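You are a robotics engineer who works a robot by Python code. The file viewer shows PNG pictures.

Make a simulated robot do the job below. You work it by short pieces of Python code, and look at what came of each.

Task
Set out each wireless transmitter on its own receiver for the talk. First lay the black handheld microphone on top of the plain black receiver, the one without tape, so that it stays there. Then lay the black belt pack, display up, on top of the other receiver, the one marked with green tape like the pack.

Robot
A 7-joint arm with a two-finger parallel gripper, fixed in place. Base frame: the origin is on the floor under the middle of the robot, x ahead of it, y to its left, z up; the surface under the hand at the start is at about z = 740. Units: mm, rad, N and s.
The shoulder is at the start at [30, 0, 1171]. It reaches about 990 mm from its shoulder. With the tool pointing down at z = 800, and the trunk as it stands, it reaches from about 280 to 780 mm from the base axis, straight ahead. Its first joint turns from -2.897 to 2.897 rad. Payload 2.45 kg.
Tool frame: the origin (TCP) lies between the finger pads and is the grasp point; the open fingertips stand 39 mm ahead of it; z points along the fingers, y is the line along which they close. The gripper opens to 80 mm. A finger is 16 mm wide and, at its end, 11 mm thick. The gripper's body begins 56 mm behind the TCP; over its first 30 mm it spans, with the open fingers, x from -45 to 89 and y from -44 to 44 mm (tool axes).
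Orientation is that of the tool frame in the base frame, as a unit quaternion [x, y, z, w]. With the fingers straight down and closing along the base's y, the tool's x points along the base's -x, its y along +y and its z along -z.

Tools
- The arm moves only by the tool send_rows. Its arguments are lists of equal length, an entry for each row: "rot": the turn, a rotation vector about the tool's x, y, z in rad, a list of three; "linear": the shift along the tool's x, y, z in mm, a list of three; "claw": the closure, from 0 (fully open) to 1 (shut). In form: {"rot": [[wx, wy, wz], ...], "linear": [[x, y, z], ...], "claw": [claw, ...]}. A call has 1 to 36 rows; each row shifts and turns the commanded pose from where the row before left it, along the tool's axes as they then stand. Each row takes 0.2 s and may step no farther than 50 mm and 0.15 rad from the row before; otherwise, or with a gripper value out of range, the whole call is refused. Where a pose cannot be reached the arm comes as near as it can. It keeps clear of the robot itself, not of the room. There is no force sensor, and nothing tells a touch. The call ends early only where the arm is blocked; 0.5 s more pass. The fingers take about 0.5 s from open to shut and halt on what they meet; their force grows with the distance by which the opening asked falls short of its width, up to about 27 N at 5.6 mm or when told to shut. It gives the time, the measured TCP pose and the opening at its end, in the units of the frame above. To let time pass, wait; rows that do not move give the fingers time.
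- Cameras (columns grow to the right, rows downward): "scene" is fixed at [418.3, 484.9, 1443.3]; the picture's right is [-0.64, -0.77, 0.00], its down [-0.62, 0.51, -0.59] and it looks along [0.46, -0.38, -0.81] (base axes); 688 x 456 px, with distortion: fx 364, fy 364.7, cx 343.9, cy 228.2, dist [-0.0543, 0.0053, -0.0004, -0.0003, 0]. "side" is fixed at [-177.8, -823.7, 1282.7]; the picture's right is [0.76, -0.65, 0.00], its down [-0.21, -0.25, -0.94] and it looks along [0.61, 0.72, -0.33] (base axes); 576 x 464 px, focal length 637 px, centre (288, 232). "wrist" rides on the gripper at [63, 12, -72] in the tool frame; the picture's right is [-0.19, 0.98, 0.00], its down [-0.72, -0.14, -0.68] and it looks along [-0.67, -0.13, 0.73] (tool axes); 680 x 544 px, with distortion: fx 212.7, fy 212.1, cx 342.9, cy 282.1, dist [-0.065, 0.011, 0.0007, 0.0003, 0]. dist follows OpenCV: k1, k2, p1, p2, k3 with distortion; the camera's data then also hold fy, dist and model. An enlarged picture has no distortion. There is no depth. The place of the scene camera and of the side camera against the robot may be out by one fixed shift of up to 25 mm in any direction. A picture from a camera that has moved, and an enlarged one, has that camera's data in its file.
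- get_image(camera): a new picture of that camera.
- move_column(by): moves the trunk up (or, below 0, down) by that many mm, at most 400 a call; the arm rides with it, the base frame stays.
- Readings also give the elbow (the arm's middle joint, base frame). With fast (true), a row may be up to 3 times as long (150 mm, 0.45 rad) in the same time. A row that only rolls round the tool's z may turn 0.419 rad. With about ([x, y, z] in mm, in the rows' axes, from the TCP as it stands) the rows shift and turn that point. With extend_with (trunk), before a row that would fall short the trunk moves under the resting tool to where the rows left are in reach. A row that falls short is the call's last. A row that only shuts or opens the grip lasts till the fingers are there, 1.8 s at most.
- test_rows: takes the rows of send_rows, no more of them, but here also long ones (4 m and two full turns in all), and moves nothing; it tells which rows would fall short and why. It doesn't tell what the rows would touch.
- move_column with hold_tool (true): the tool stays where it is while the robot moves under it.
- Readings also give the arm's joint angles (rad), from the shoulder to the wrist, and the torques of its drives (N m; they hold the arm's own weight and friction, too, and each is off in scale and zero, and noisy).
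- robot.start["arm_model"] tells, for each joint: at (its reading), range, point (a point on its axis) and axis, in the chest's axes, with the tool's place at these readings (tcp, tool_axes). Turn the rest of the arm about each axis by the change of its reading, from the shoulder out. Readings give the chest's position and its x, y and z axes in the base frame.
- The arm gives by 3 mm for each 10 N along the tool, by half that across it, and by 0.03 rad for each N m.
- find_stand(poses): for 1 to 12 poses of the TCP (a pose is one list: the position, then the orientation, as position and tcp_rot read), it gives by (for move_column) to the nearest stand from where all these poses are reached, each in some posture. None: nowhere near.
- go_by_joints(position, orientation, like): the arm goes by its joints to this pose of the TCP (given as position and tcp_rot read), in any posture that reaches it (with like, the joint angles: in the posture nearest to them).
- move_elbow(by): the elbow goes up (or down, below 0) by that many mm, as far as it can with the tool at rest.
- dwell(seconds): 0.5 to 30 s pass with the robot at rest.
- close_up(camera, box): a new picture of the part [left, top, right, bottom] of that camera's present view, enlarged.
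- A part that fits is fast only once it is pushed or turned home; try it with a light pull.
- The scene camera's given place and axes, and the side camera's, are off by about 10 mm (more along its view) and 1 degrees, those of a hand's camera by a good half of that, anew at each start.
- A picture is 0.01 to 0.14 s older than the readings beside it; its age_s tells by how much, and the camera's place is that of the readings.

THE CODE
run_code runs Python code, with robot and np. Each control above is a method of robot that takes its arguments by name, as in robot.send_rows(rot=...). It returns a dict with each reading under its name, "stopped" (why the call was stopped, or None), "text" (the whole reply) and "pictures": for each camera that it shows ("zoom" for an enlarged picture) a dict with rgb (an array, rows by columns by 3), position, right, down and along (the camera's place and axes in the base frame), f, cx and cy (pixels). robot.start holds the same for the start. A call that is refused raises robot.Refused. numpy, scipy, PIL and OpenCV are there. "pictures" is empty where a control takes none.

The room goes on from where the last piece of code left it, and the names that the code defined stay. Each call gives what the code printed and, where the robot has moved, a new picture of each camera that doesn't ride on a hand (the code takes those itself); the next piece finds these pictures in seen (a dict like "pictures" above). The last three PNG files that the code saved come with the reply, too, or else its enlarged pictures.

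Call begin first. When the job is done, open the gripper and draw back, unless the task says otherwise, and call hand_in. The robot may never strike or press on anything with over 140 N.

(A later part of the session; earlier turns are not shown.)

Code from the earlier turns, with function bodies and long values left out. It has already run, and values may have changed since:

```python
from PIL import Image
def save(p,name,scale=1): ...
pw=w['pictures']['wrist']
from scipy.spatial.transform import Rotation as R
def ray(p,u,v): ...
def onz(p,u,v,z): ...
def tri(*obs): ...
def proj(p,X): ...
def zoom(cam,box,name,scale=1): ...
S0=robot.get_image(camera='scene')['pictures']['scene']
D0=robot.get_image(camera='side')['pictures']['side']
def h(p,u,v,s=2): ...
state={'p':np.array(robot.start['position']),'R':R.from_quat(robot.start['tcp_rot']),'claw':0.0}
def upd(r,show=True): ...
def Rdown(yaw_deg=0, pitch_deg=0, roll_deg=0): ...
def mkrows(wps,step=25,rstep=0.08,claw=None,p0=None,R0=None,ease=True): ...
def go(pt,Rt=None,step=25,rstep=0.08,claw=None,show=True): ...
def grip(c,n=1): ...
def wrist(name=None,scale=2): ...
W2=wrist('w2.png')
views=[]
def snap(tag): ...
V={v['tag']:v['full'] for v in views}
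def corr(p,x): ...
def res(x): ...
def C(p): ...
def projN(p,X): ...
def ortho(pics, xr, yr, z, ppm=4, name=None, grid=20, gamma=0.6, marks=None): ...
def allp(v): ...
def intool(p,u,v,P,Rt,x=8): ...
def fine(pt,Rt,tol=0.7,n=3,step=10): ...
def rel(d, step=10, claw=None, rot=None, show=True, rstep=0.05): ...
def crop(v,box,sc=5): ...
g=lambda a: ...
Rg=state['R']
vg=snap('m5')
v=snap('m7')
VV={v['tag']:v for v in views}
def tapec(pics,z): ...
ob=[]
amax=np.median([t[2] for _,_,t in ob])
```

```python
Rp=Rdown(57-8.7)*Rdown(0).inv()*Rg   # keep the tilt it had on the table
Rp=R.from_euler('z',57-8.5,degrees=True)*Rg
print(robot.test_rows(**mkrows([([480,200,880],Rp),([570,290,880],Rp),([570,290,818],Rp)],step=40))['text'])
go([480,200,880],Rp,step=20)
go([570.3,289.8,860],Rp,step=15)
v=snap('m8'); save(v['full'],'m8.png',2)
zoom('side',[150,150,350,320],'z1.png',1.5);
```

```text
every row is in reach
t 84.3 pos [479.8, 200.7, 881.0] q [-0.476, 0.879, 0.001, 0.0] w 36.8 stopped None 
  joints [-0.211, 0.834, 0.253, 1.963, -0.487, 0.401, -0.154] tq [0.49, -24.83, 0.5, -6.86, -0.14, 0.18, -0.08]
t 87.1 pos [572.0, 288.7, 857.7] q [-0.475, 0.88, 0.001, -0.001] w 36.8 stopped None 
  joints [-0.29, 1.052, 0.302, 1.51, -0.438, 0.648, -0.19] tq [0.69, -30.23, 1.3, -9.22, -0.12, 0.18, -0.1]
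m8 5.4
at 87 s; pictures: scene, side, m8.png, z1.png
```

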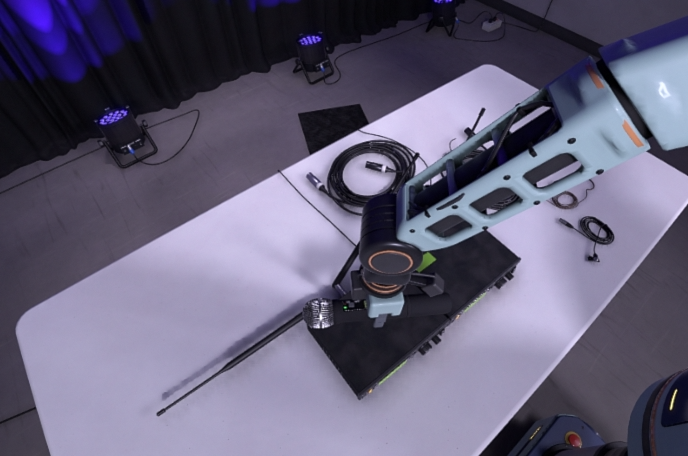

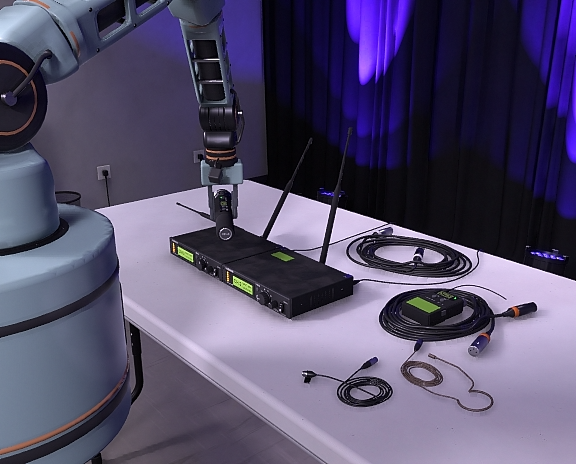

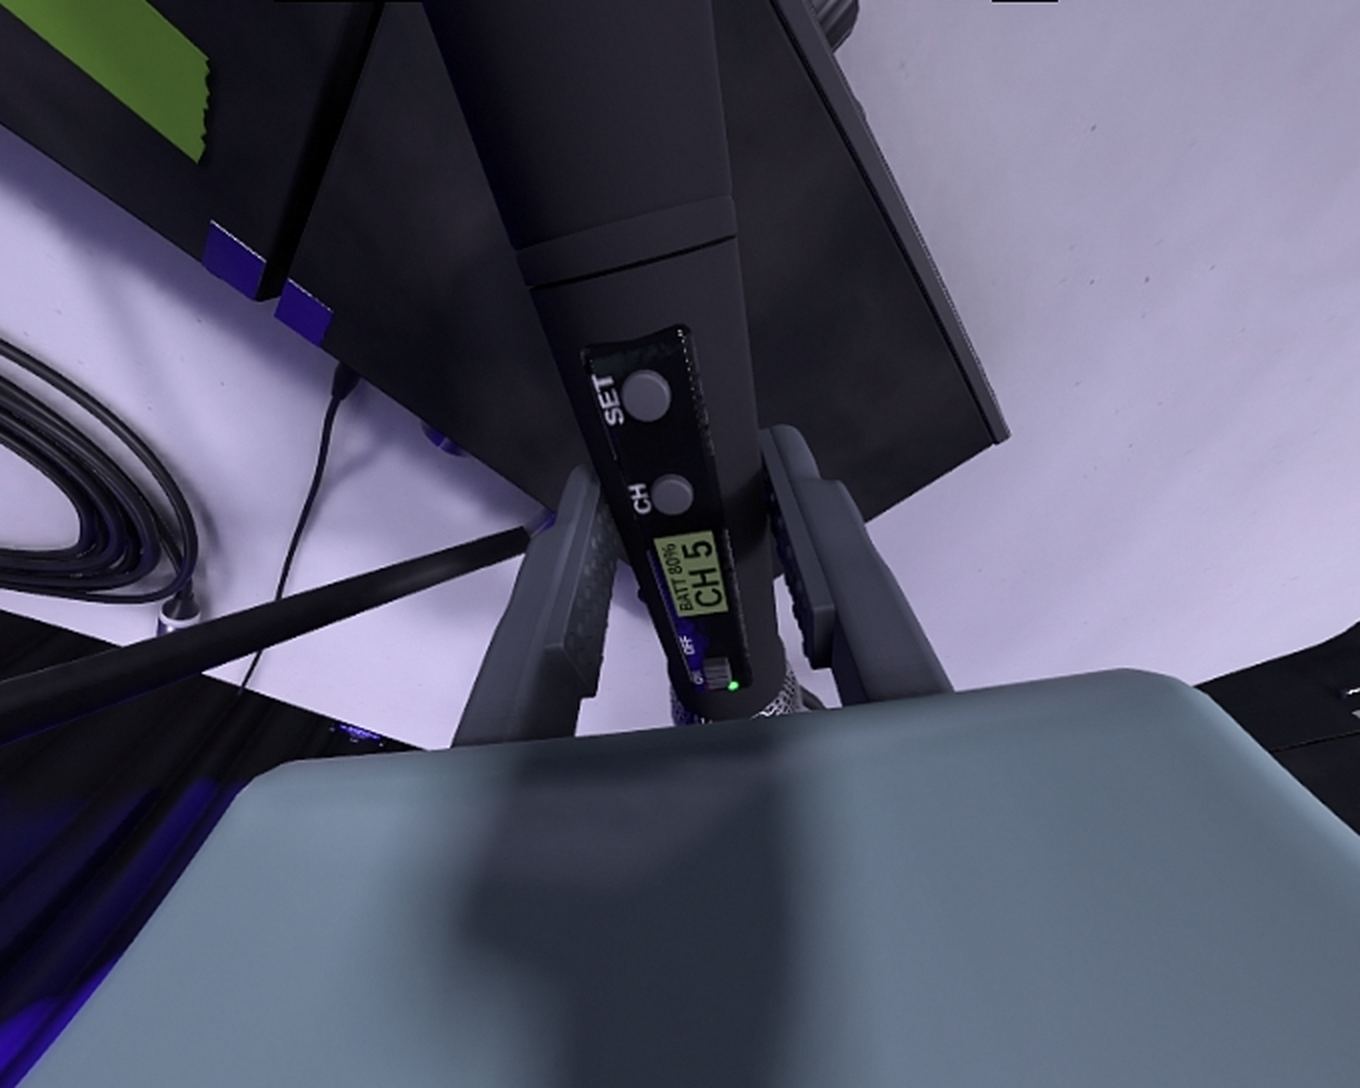

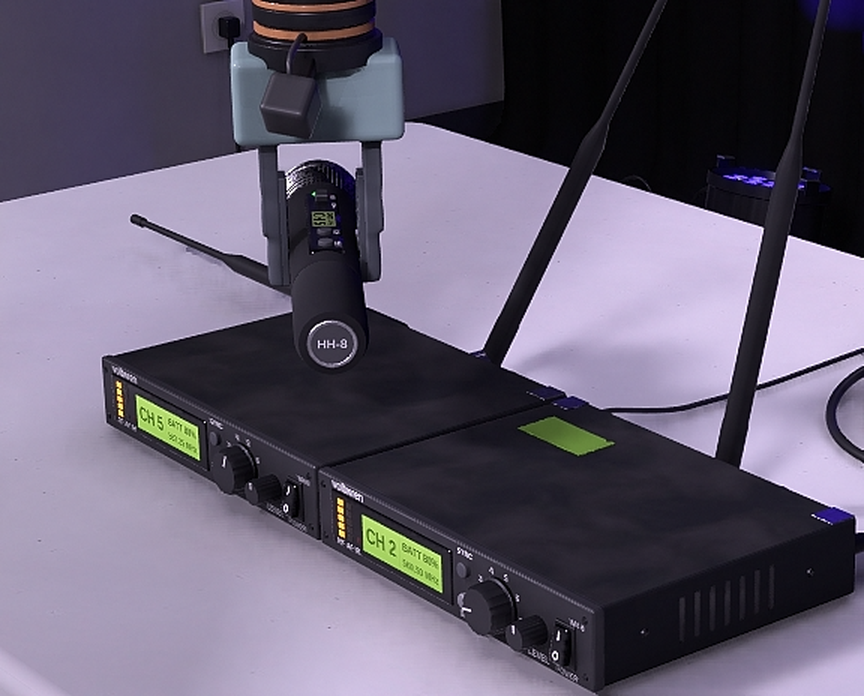

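```python
rel([-1,1,-31],step=6)
upd(robot.dwell(seconds=1.0))
v=snap('m9')
d=np.array([np.cos(np.radians(57)),np.sin(np.radians(57)),0]); P=state['p']
print('head',P+96*d,'tail contact',P-117*d,'tail end',P-126*d)
ortho(allp(v),(460,680),(140,420),784,4,'o1.png',gamma=0.5)
zoom('side',[160,190,290,295],'z1.png',1.5); zoom('scene',[290,250,470,400],'z2.png',1.5);
```

```text
t 89.1 pos [569.6, 290.2, 828.6] q [-0.475, 0.88, 0.001, -0.001] w 36.8 stopped None 
  joints [-0.305, 1.108, 0.284, 1.485, -0.447, 0.613, -0.182] tq [0.18, -30.79, 0.4, -8.24, -0.21, 0.09, 0.04]
t 90.1 pos [569.8, 290.2, 828.4] q [-0.475, 0.88, 0.001, -0.001] w 36.8 stopped None 
  joints [-0.304, 1.108, 0.283, 1.487, -0.447, 0.611, -0.182] tq [0.44, -30.89, 1.47, -9.22, -0.06, 0.16, -0.08]
m9 4.3
head [622.08534736 370.71237452 828.4       ] tail contact [506.0772329  192.07554355 828.4       ] tail end [501.17548159 184.52750844 828.4       ]
at 90 s; pictures: scene, side, o1.png, z1.png, z2.png
```

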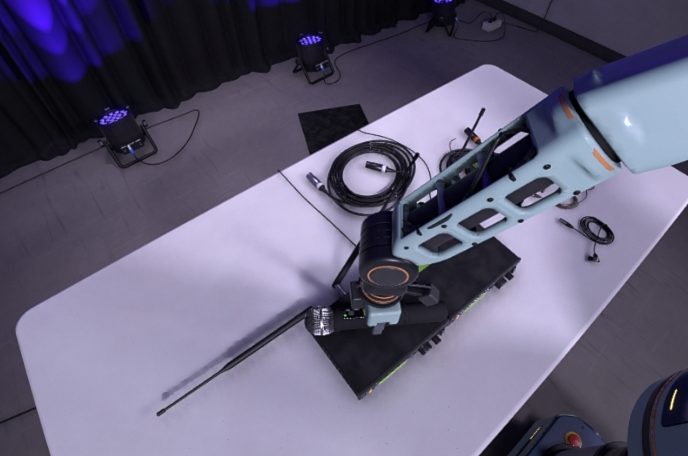

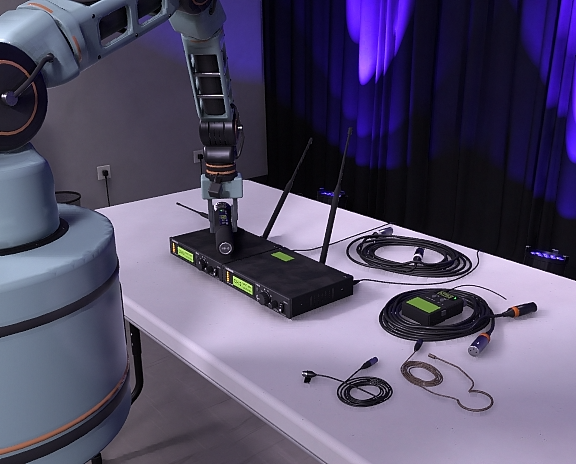

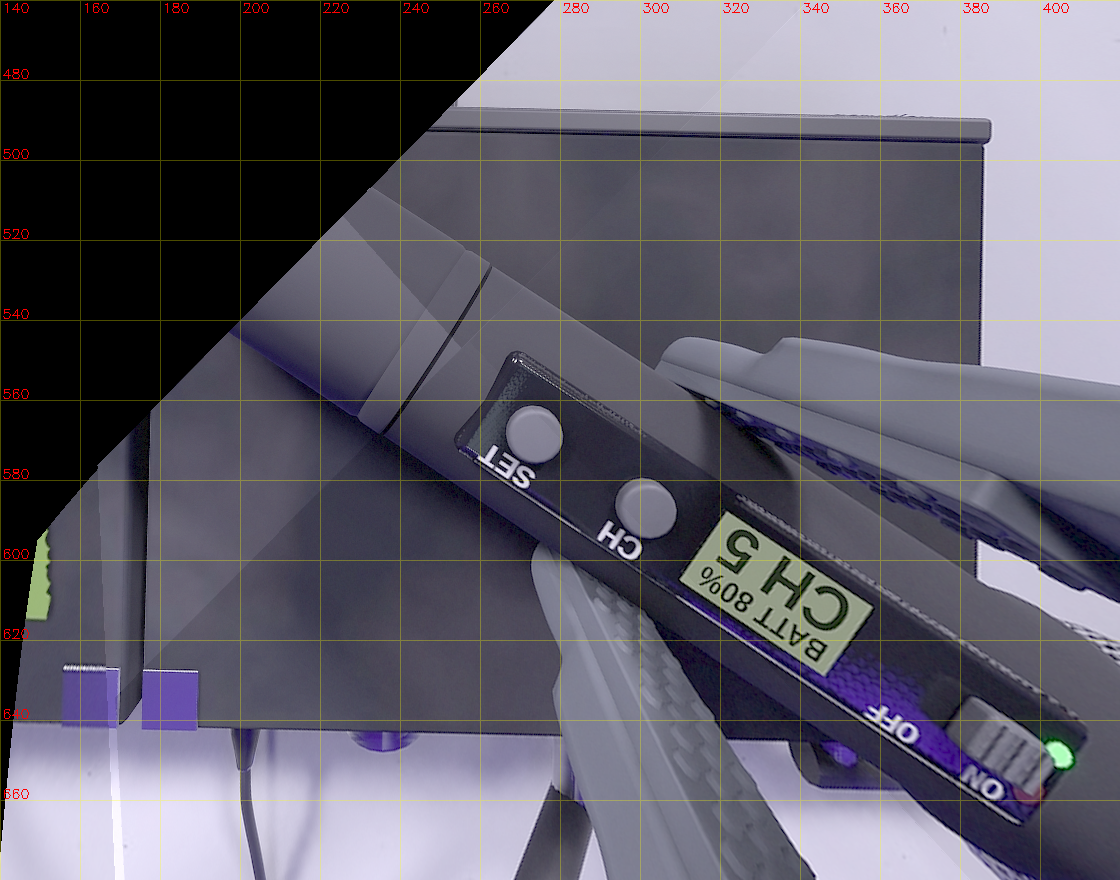

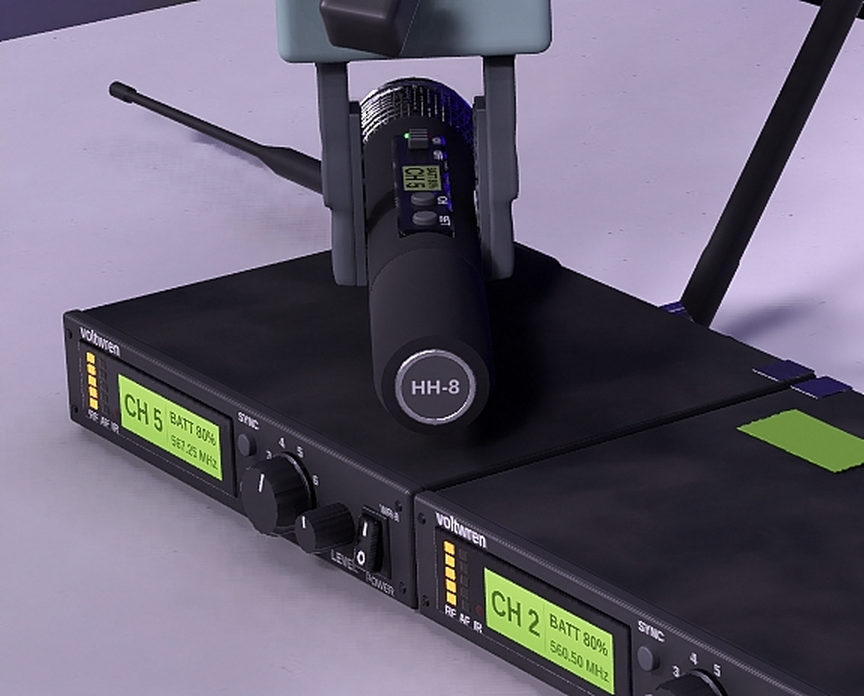

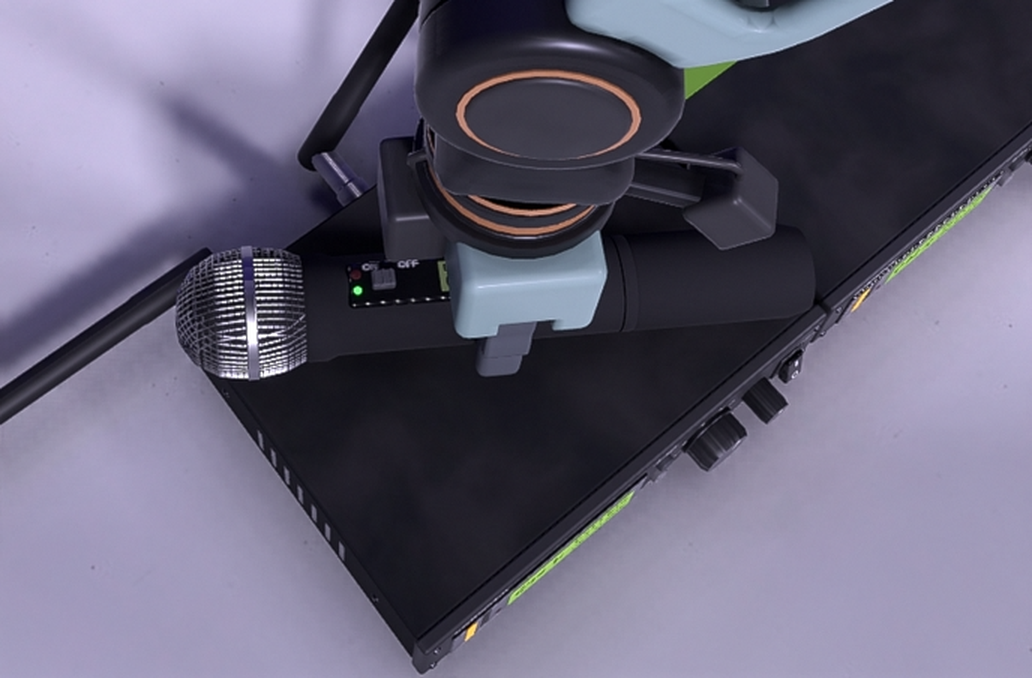

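```python
def avg(n=5):
    rs=[robot.dwell(seconds=0.5) for _ in range(n)]
    upd(rs[-1],False)
    T=np.mean([r['joint torques'] for r in rs],0)
    print('pos',state['p'],'w',rs[-1]['gripper_width'],'tq',T.round(2)); return T
T0=avg()
for dz in (-4,-2,-1.5,-1.5):
    rel([0,0,dz],step=2,show=False); T=avg()
    if T[1]-T0[1]>1.6: break
zoom('side',[180,200,270,275],'z1.png',1.5);
v=snap('m10')
Image.fromarray(np.hstack([vg['full']['rgb'],v['full']['rgb']])).save('m3.png')
```

```text
pos [569.8 290.2 828.4] w 36.8 tq [-2.000e-02 -3.118e+01  1.370e+00 -8.800e+00 -2.100e-01  1.000e-01
 -7.000e-02]
pos [569.3 289.3 824.3] w 36.8 tq [  0.2  -31.37   1.16  -8.64  -0.19   0.14  -0.08]
pos [570.1 290.5 821.1] w 36.8 tq [  0.06 -31.22   1.46  -8.64  -0.19   0.16  -0.08]
pos [570.8 289.3 820.5] w 36.8 tq [  0.25 -31.53   1.18  -8.22  -0.18   0.11  -0.1 ]
pos [568.5 289.6 818.8] w 36.8 tq [  0.42 -31.41   1.08  -8.48  -0.21   0.09  -0.07]
m10 3.8
at 105 s; pictures: scene, side, z1.png, m3.png
```

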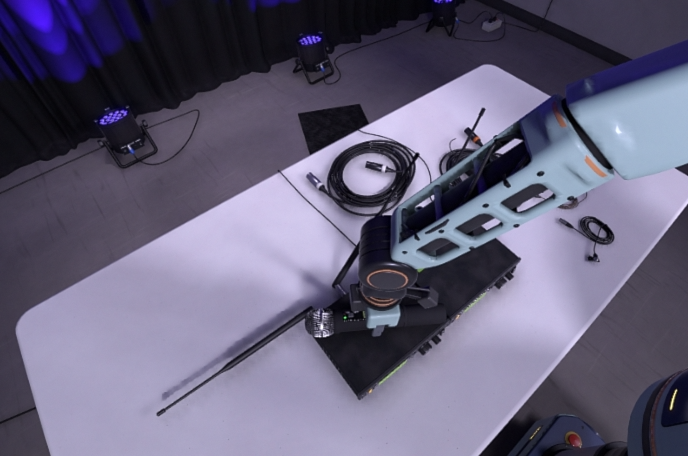

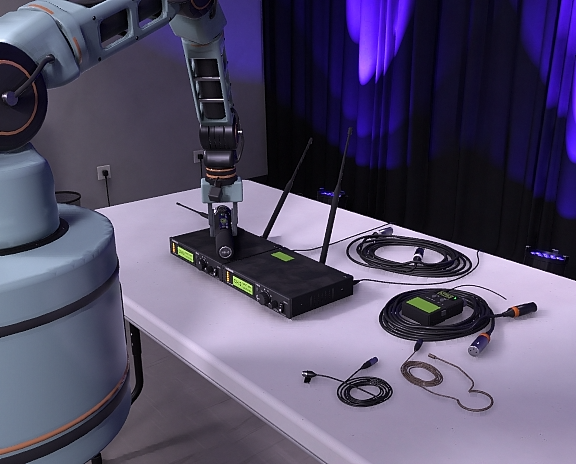

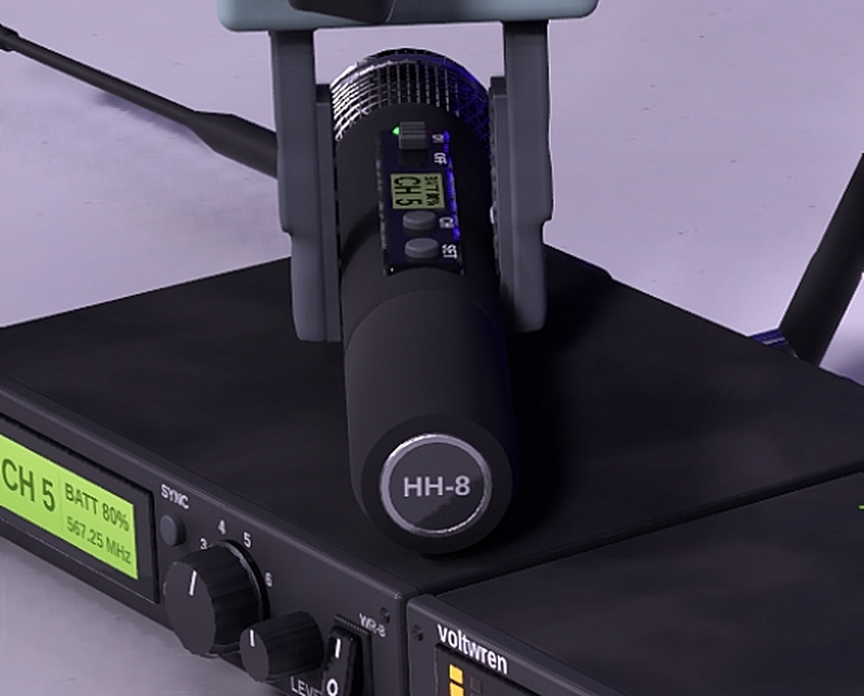

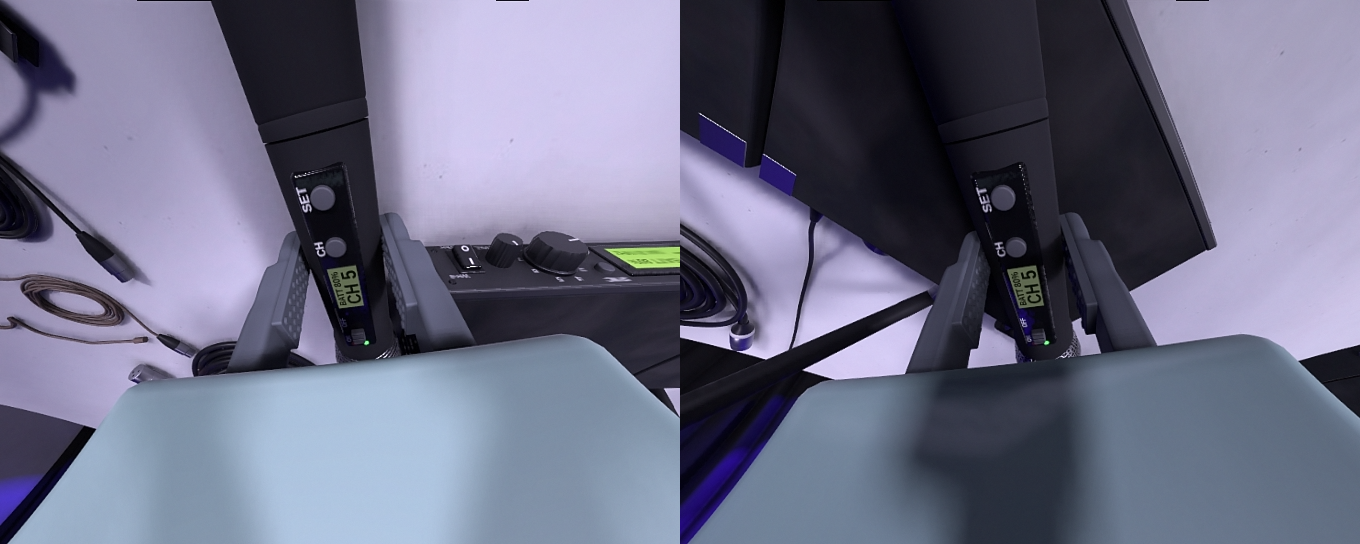

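```python
np.set_printoptions(suppress=True)
for dz in (-1,-1,-1,-1):
    rel([0,0,dz],step=2,show=False); T=avg()
    if T[1]-(-31.4)>1.3: break
zoom('side',[180,200,270,275],'z1.png',1.5);
```

```text
pos [568.8 289.7 818.5] w 36.8 tq [ -0.01 -31.22   1.06  -8.55  -0.19   0.06  -0.08]
pos [568.8 289.3 818.4] w 36.8 tq [  0.39 -28.7    0.45  -7.45  -0.18   0.24  -0.07]
at 111 s; pictures: scene, side, z1.png
```

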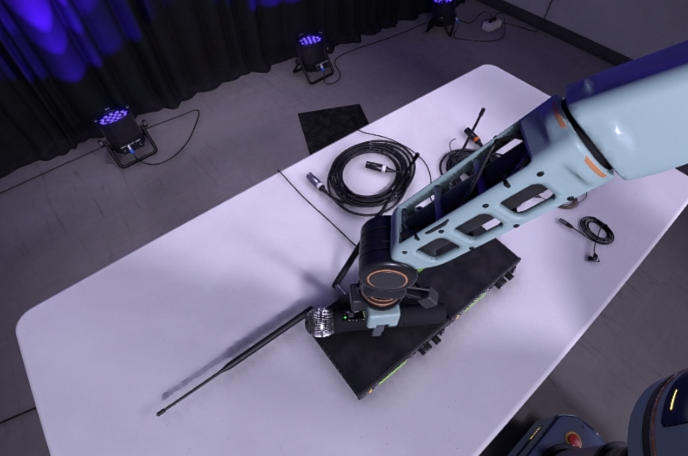

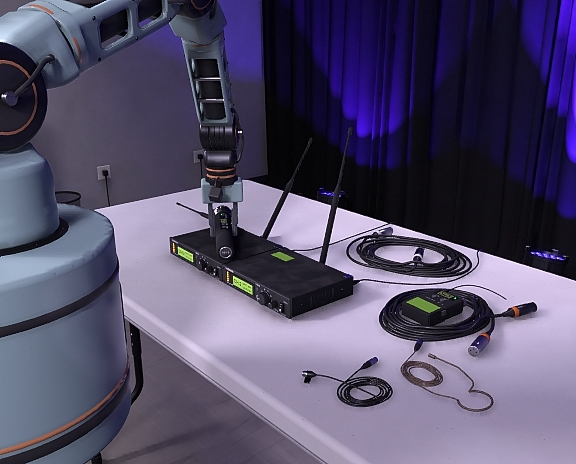

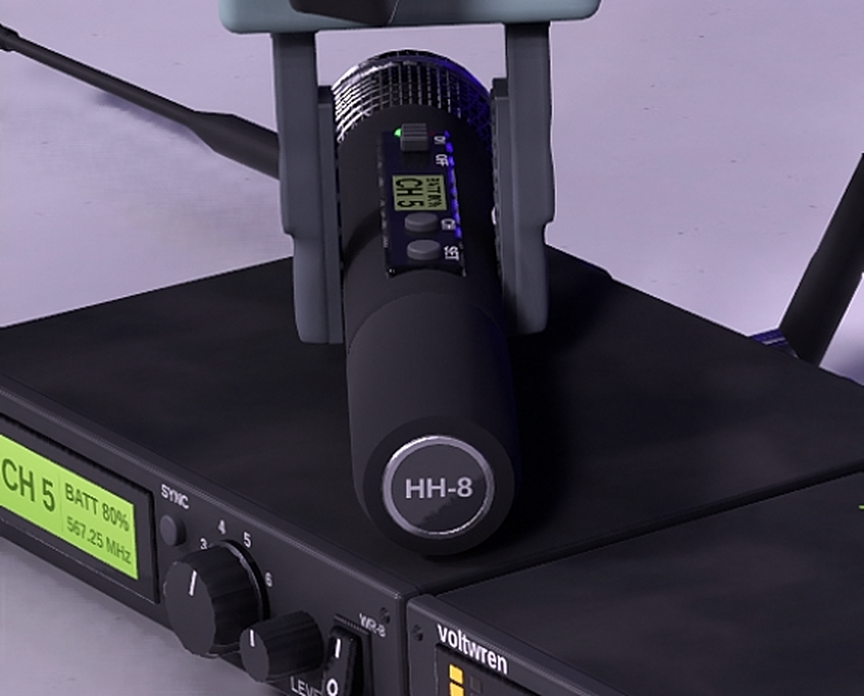

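```python
ims=[]
def look():
    p=robot.close_up(camera='side',box=[180,200,270,275])['pictures']['zoom']; w=robot.close_up(camera='wrist',box=[240,160,460,360])['pictures']['zoom']
    ims.append(np.hstack([p['rgb'][:464,100:480],w['rgb'][:464,120:580]]))
grip(1-43/80,1); upd(robot.dwell(seconds=3)); look()
upd(robot.dwell(seconds=5)); look()
Image.fromarray(g(np.vstack(ims))).save('r.png')
```

```text
t 111.8 pos [568.8, 290.8, 817.1] q [-0.475, 0.88, 0.001, -0.001] w 43.1 stopped None 
  joints [-0.309, 1.129, 0.278, 1.475, -0.45, 0.602, -0.182] tq [0.71, -29.58, 0.37, -7.91, -0.17, 0.09, 0.04]
t 114.8 pos [568.9, 290.9, 817.3] q [-0.475, 0.88, 0.001, -0.001] w 43.1 stopped None 
  joints [-0.309, 1.129, 0.278, 1.475, -0.45, 0.602, -0.182] tq [0.15, -29.6, 1.42, -7.6, -0.19, 0.2, 0.0]
t 119.8 pos [568.9, 290.9, 817.3] q [-0.475, 0.88, 0.001, -0.001] w 43.1 stopped None 
  joints [-0.309, 1.129, 0.278, 1.475, -0.45, 0.602, -0.182] tq [0.0, -29.34, 0.8, -7.85, -0.19, 0.15, 0.08]
at 120 s; pictures: scene, side, r.png
```

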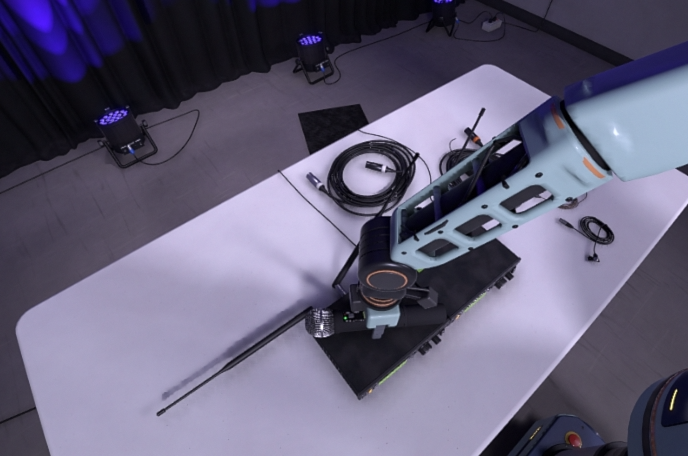

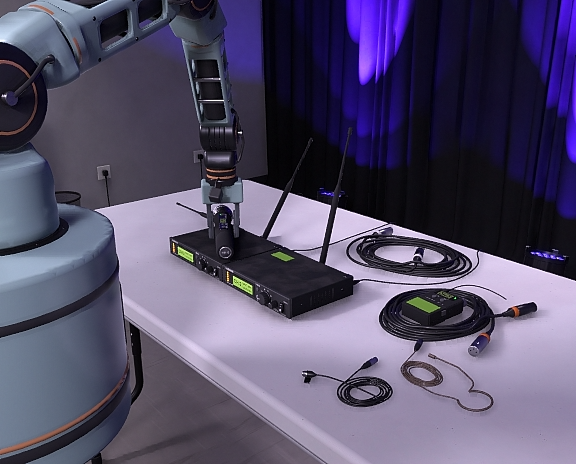

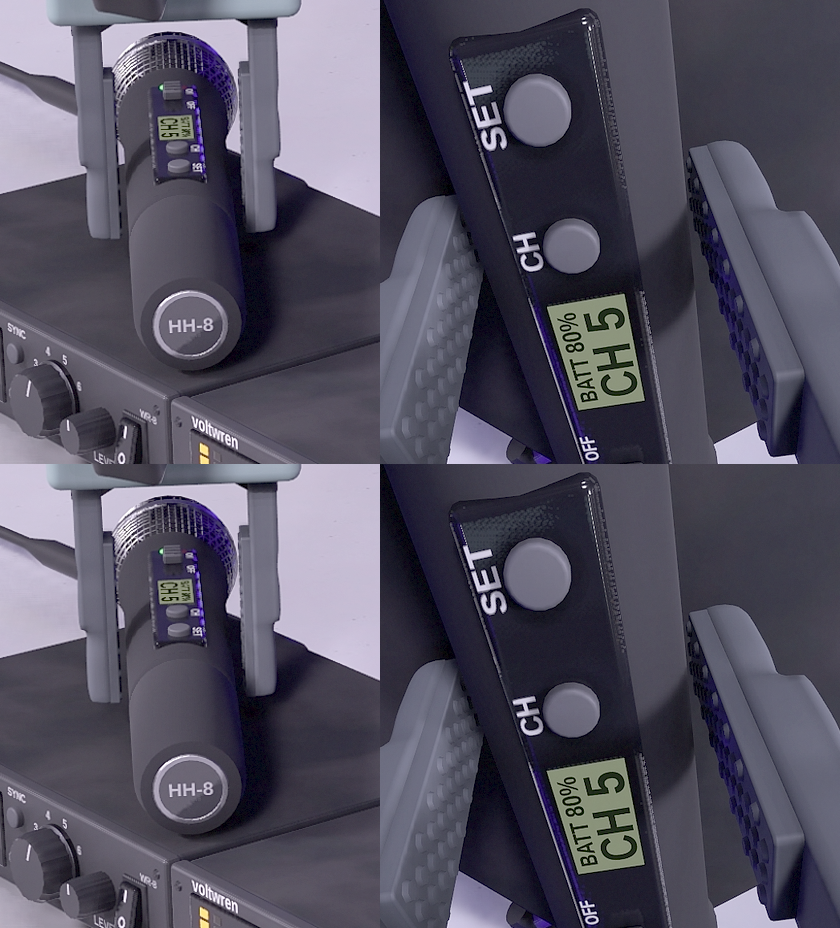

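```python
ims=[]
grip(1-49/80,1); upd(robot.dwell(seconds=3))
rel([0,0,7],step=2)
grip(1-62/80,1); upd(robot.dwell(seconds=10)); look()
upd(robot.dwell(seconds=10)); look()
Image.fromarray(g(np.vstack(ims))).save('r.png')
```

```text
t 120.6 pos [568.3, 290.8, 817.2] q [-0.475, 0.88, 0.001, -0.001] w 49.1 stopped None 
  joints [-0.309, 1.129, 0.278, 1.477, -0.45, 0.6, -0.18] tq [1.15, -28.9, -0.01, -6.97, -0.19, 0.08, -0.24]
t 123.6 pos [568.3, 290.6, 817.0] q [-0.475, 0.88, 0.001, -0.001] w 49.1 stopped None 
  joints [-0.309, 1.129, 0.278, 1.477, -0.45, 0.6, -0.18] tq [0.52, -28.9, 1.52, -7.85, -0.26, 0.07, -0.05]
t 125.1 pos [569.1, 290.7, 824.7] q [-0.475, 0.88, 0.001, -0.001] w 49.1 stopped None 
  joints [-0.307, 1.117, 0.279, 1.482, -0.447, 0.609, -0.182] tq [0.57, -29.32, 1.18, -8.13, -0.07, 0.32, -0.15]
t 125.9 pos [570.3, 289.8, 825.1] q [-0.474, 0.88, 0.0, -0.002] w 61.9 stopped None 
  joints [-0.307, 1.115, 0.281, 1.48, -0.447, 0.611, -0.182] tq [0.74, -29.25, 1.05, -7.43, -0.3, 0.14, -0.11]
t 135.9 pos [570.2, 289.8, 825.0] q [-0.474, 0.88, 0.0, -0.002] w 62.6 stopped None 
  joints [-0.307, 1.115, 0.281, 1.48, -0.447, 0.611, -0.182] tq [-0.02, -29.01, 0.21, -7.25, -0.19, 0.1, -0.06]
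t 145.9 pos [570.2, 289.8, 825.0] q [-0.474, 0.88, 0.0, -0.002] w 62.6 stopped None 
  joints [-0.307, 1.115, 0.281, 1.48, -0.447, 0.611, -0.182] tq [0.15, -29.29, 0.76, -8.13, -0.23, 0.12, -0.14]
at 146 s; pictures: scene, side, r.png
```

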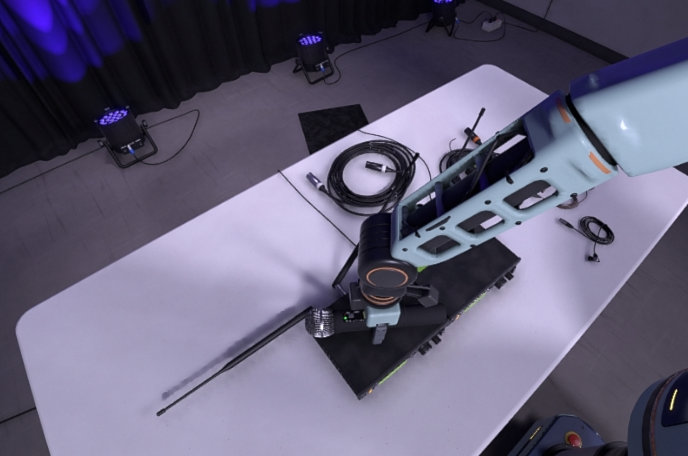

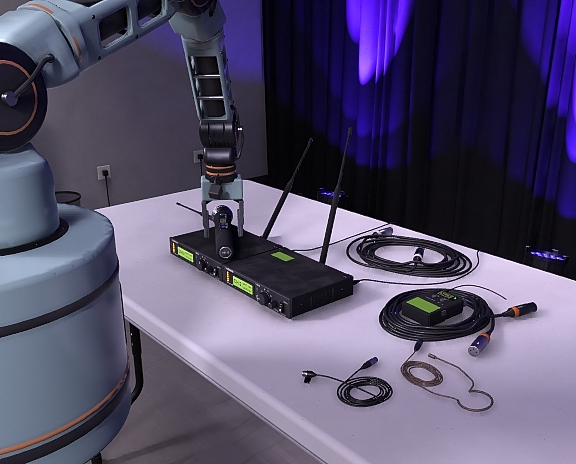

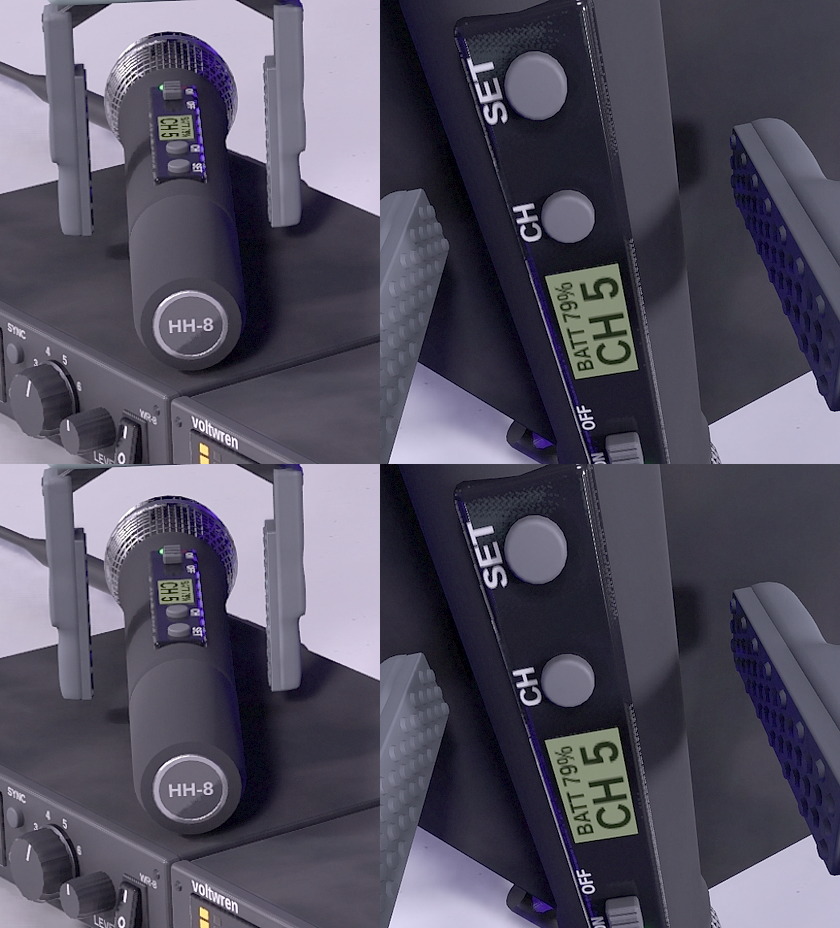

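```python
rel([0,0,40],step=8)
go([530,270,930],state['R'],step=15)
go([480,250,930],Rdown(0),step=20)
v=snap('mic_done'); ortho(allp(v),(440,700),(130,430),803,3,'o1.png',gamma=0.5)
MIC0=robot.close_up(camera='side',box=[180,200,270,275])['pictures']['zoom']
go([480,-200,930],Rdown(0),step=30,claw=0.1)
go([660,-197,880],Rdown(-3.5),step=20)
v=snap('p1')
ortho(allp(v),(590,820),(-290,-100),775,5,'o2.png',gamma=0.5)
zoom('side',[385,275,485,345],'z1.png',2);
```

```text
t 147.7 pos [570.2, 289.5, 863.6] q [-0.474, 0.88, 0.0, -0.001] w 62.6 stopped None 
  joints [-0.293, 1.042, 0.3, 1.511, -0.429, 0.654, -0.194] tq [-0.28, -29.47, 1.39, -7.88, -0.07, 0.21, -0.14]
t 149.6 pos [531.6, 270.9, 930.9] q [-0.474, 0.88, 0.0, -0.001] w 62.6 stopped None 
  joints [-0.262, 0.848, 0.323, 1.714, -0.405, 0.646, -0.18] tq [0.22, -26.87, 1.49, -7.8, -0.08, 0.25, -0.1]
t 153.0 pos [479.1, 249.2, 928.6] q [-0.005, 1.0, 0.003, 0.0] w 62.6 stopped None 
  joints [-0.445, 0.738, 0.075, 1.915, -0.099, 0.489, 0.579] tq [0.18, -24.91, -2.02, -7.41, -0.16, 0.03, -0.01]
mic_done 3.5
t 156.9 pos [479.3, -200.6, 933.6] q [0.003, 1.0, -0.001, 0.001] w 72.2 stopped None 
  joints [0.543, 0.707, 0.154, 1.99, -0.23, 0.459, -0.211] tq [0.36, -22.83, -1.35, -7.65, -0.23, 0.03, -0.07]
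t 159.8 pos [659.1, -196.9, 878.9] q [0.027, 1.0, -0.004, -0.001] w 72.2 stopped None 
  joints [0.394, 1.08, 0.159, 1.321, -0.216, 0.757, -0.105] tq [0.59, -29.79, -0.8, -10.31, -0.17, 0.2, -0.04]
p1 3.4
at 160 s; pictures: scene, side, o1.png, o2.png, z1.png
```

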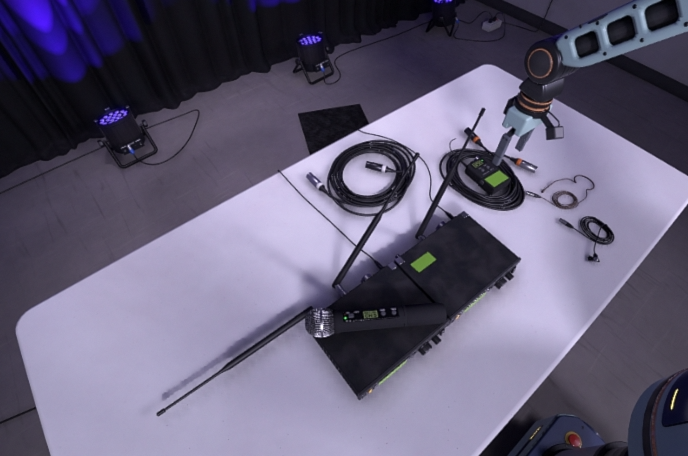

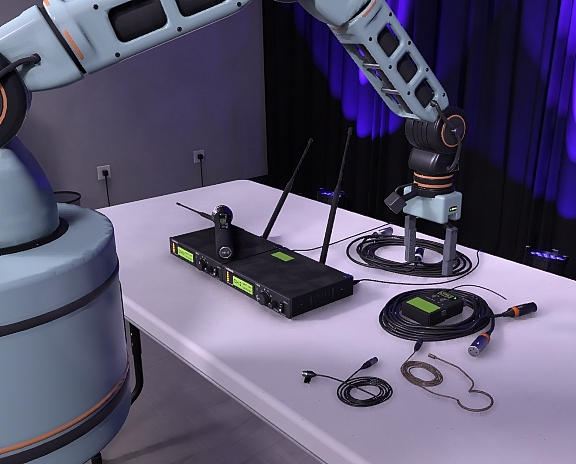

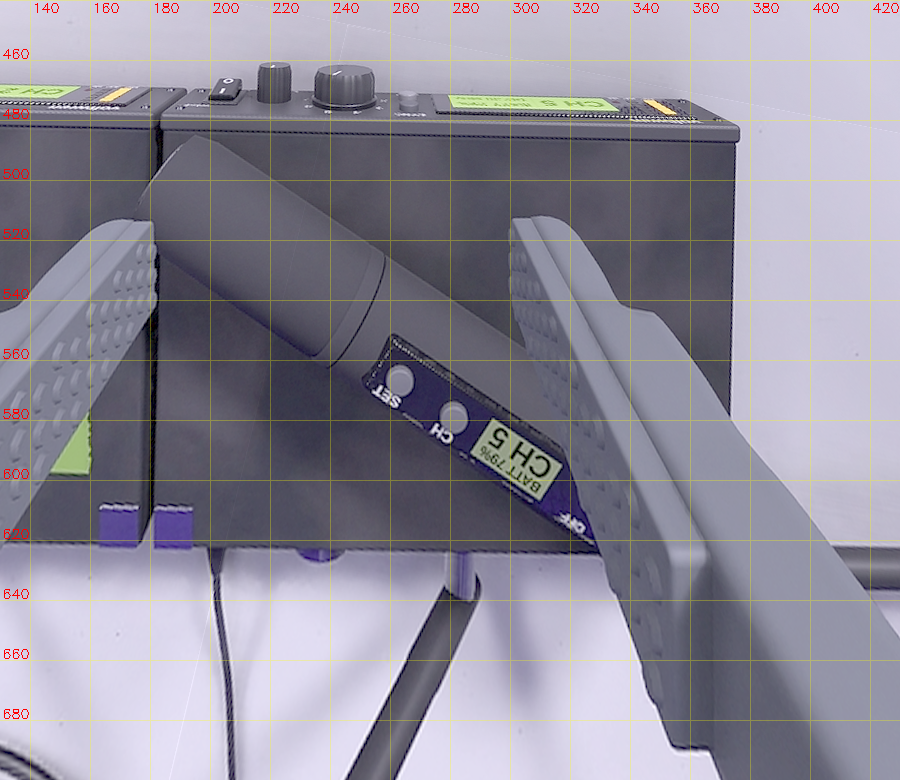

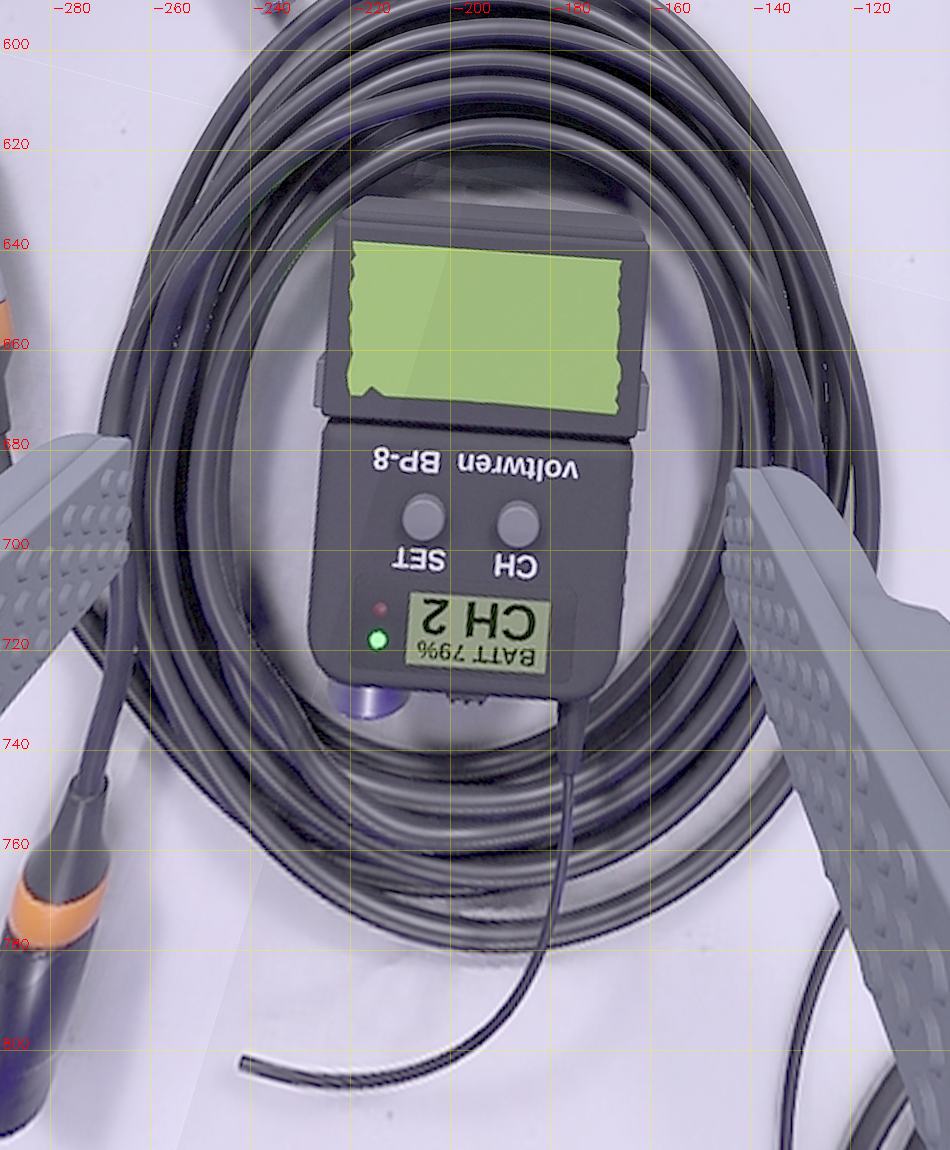

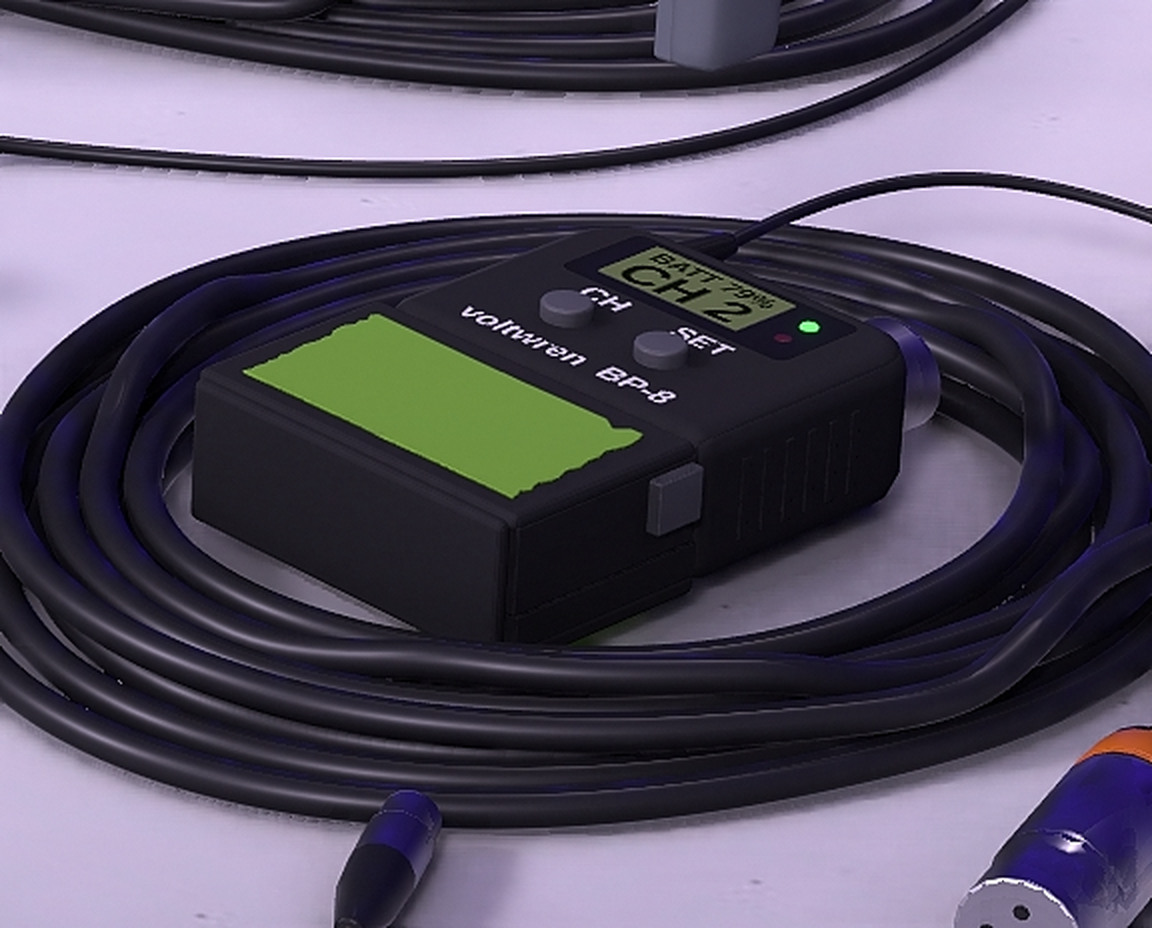

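```python
off=np.array([602.1,126.2,784.1])-tri(h(S0,847,524),h(D0,566,513))[0]
print('off',off,'ant1 tip',tri(h(S0,967,217),h(D0,701,256))[0]+off,'base',tri(h(S0,838,470),h(D0,645,528))[0]+off)
print('ant1 base wrist',tri(h(C(V['e']),1168,412),h(C(V['h']),1152,632),h(C(V['j']),1020,430),h(C(V['f']),1244,258)))
Rk=Rdown(-4)
go([692,-195.2,830],Rk,step=12)
fine([692,-195.2,830],Rk,tol=1.2,n=2)
rel([0,0,-22],step=6)
v=snap('p2'); save(v['full'],'p2.png',2)
ortho(allp(v),(620,760),(-270,-120),775,6,'o2.png',gamma=0.5)
zoom('side',[385,265,485,345],'z1.png',1.5);
```

```text
off [ -6.1   8.9 -21.7] ant1 tip [ 654.9   -3.5 1061.8] base [662.2  72.6 767.6]
ant1 base wrist (array([590.1, -28.7, 870. ]), [23.4, 11.9, 78.1, 46.7])
t 161.5 pos [690.6, -192.9, 830.5] q [0.038, 0.999, 0.0, 0.0] w 72.2 stopped None 
  joints [0.365, 1.236, 0.155, 1.122, -0.206, 0.798, -0.096] tq [-0.18, -31.51, -0.89, -9.82, -0.24, 0.11, 0.0]
at [ 692.8 -197.3  830.3] err [ 0.8 -2.1  0.3] rot err deg [ 0.    0.   -0.33] w 72.2 tq [0.42, -32.42, 0.08, -8.62, -0.28, 0.21, -0.11]
t 164.2 pos [692.0, -195.0, 807.8] q [0.032, 0.999, 0.0, 0.0] w 72.2 stopped None 
  joints [0.365, 1.281, 0.154, 1.091, -0.208, 0.784, -0.106] tq [-0.41, -32.57, -0.52, -9.61, -0.17, 0.04, -0.05]
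p2 3.5
at 164 s; pictures: scene, side, p2.png, o2.png, z1.png
```

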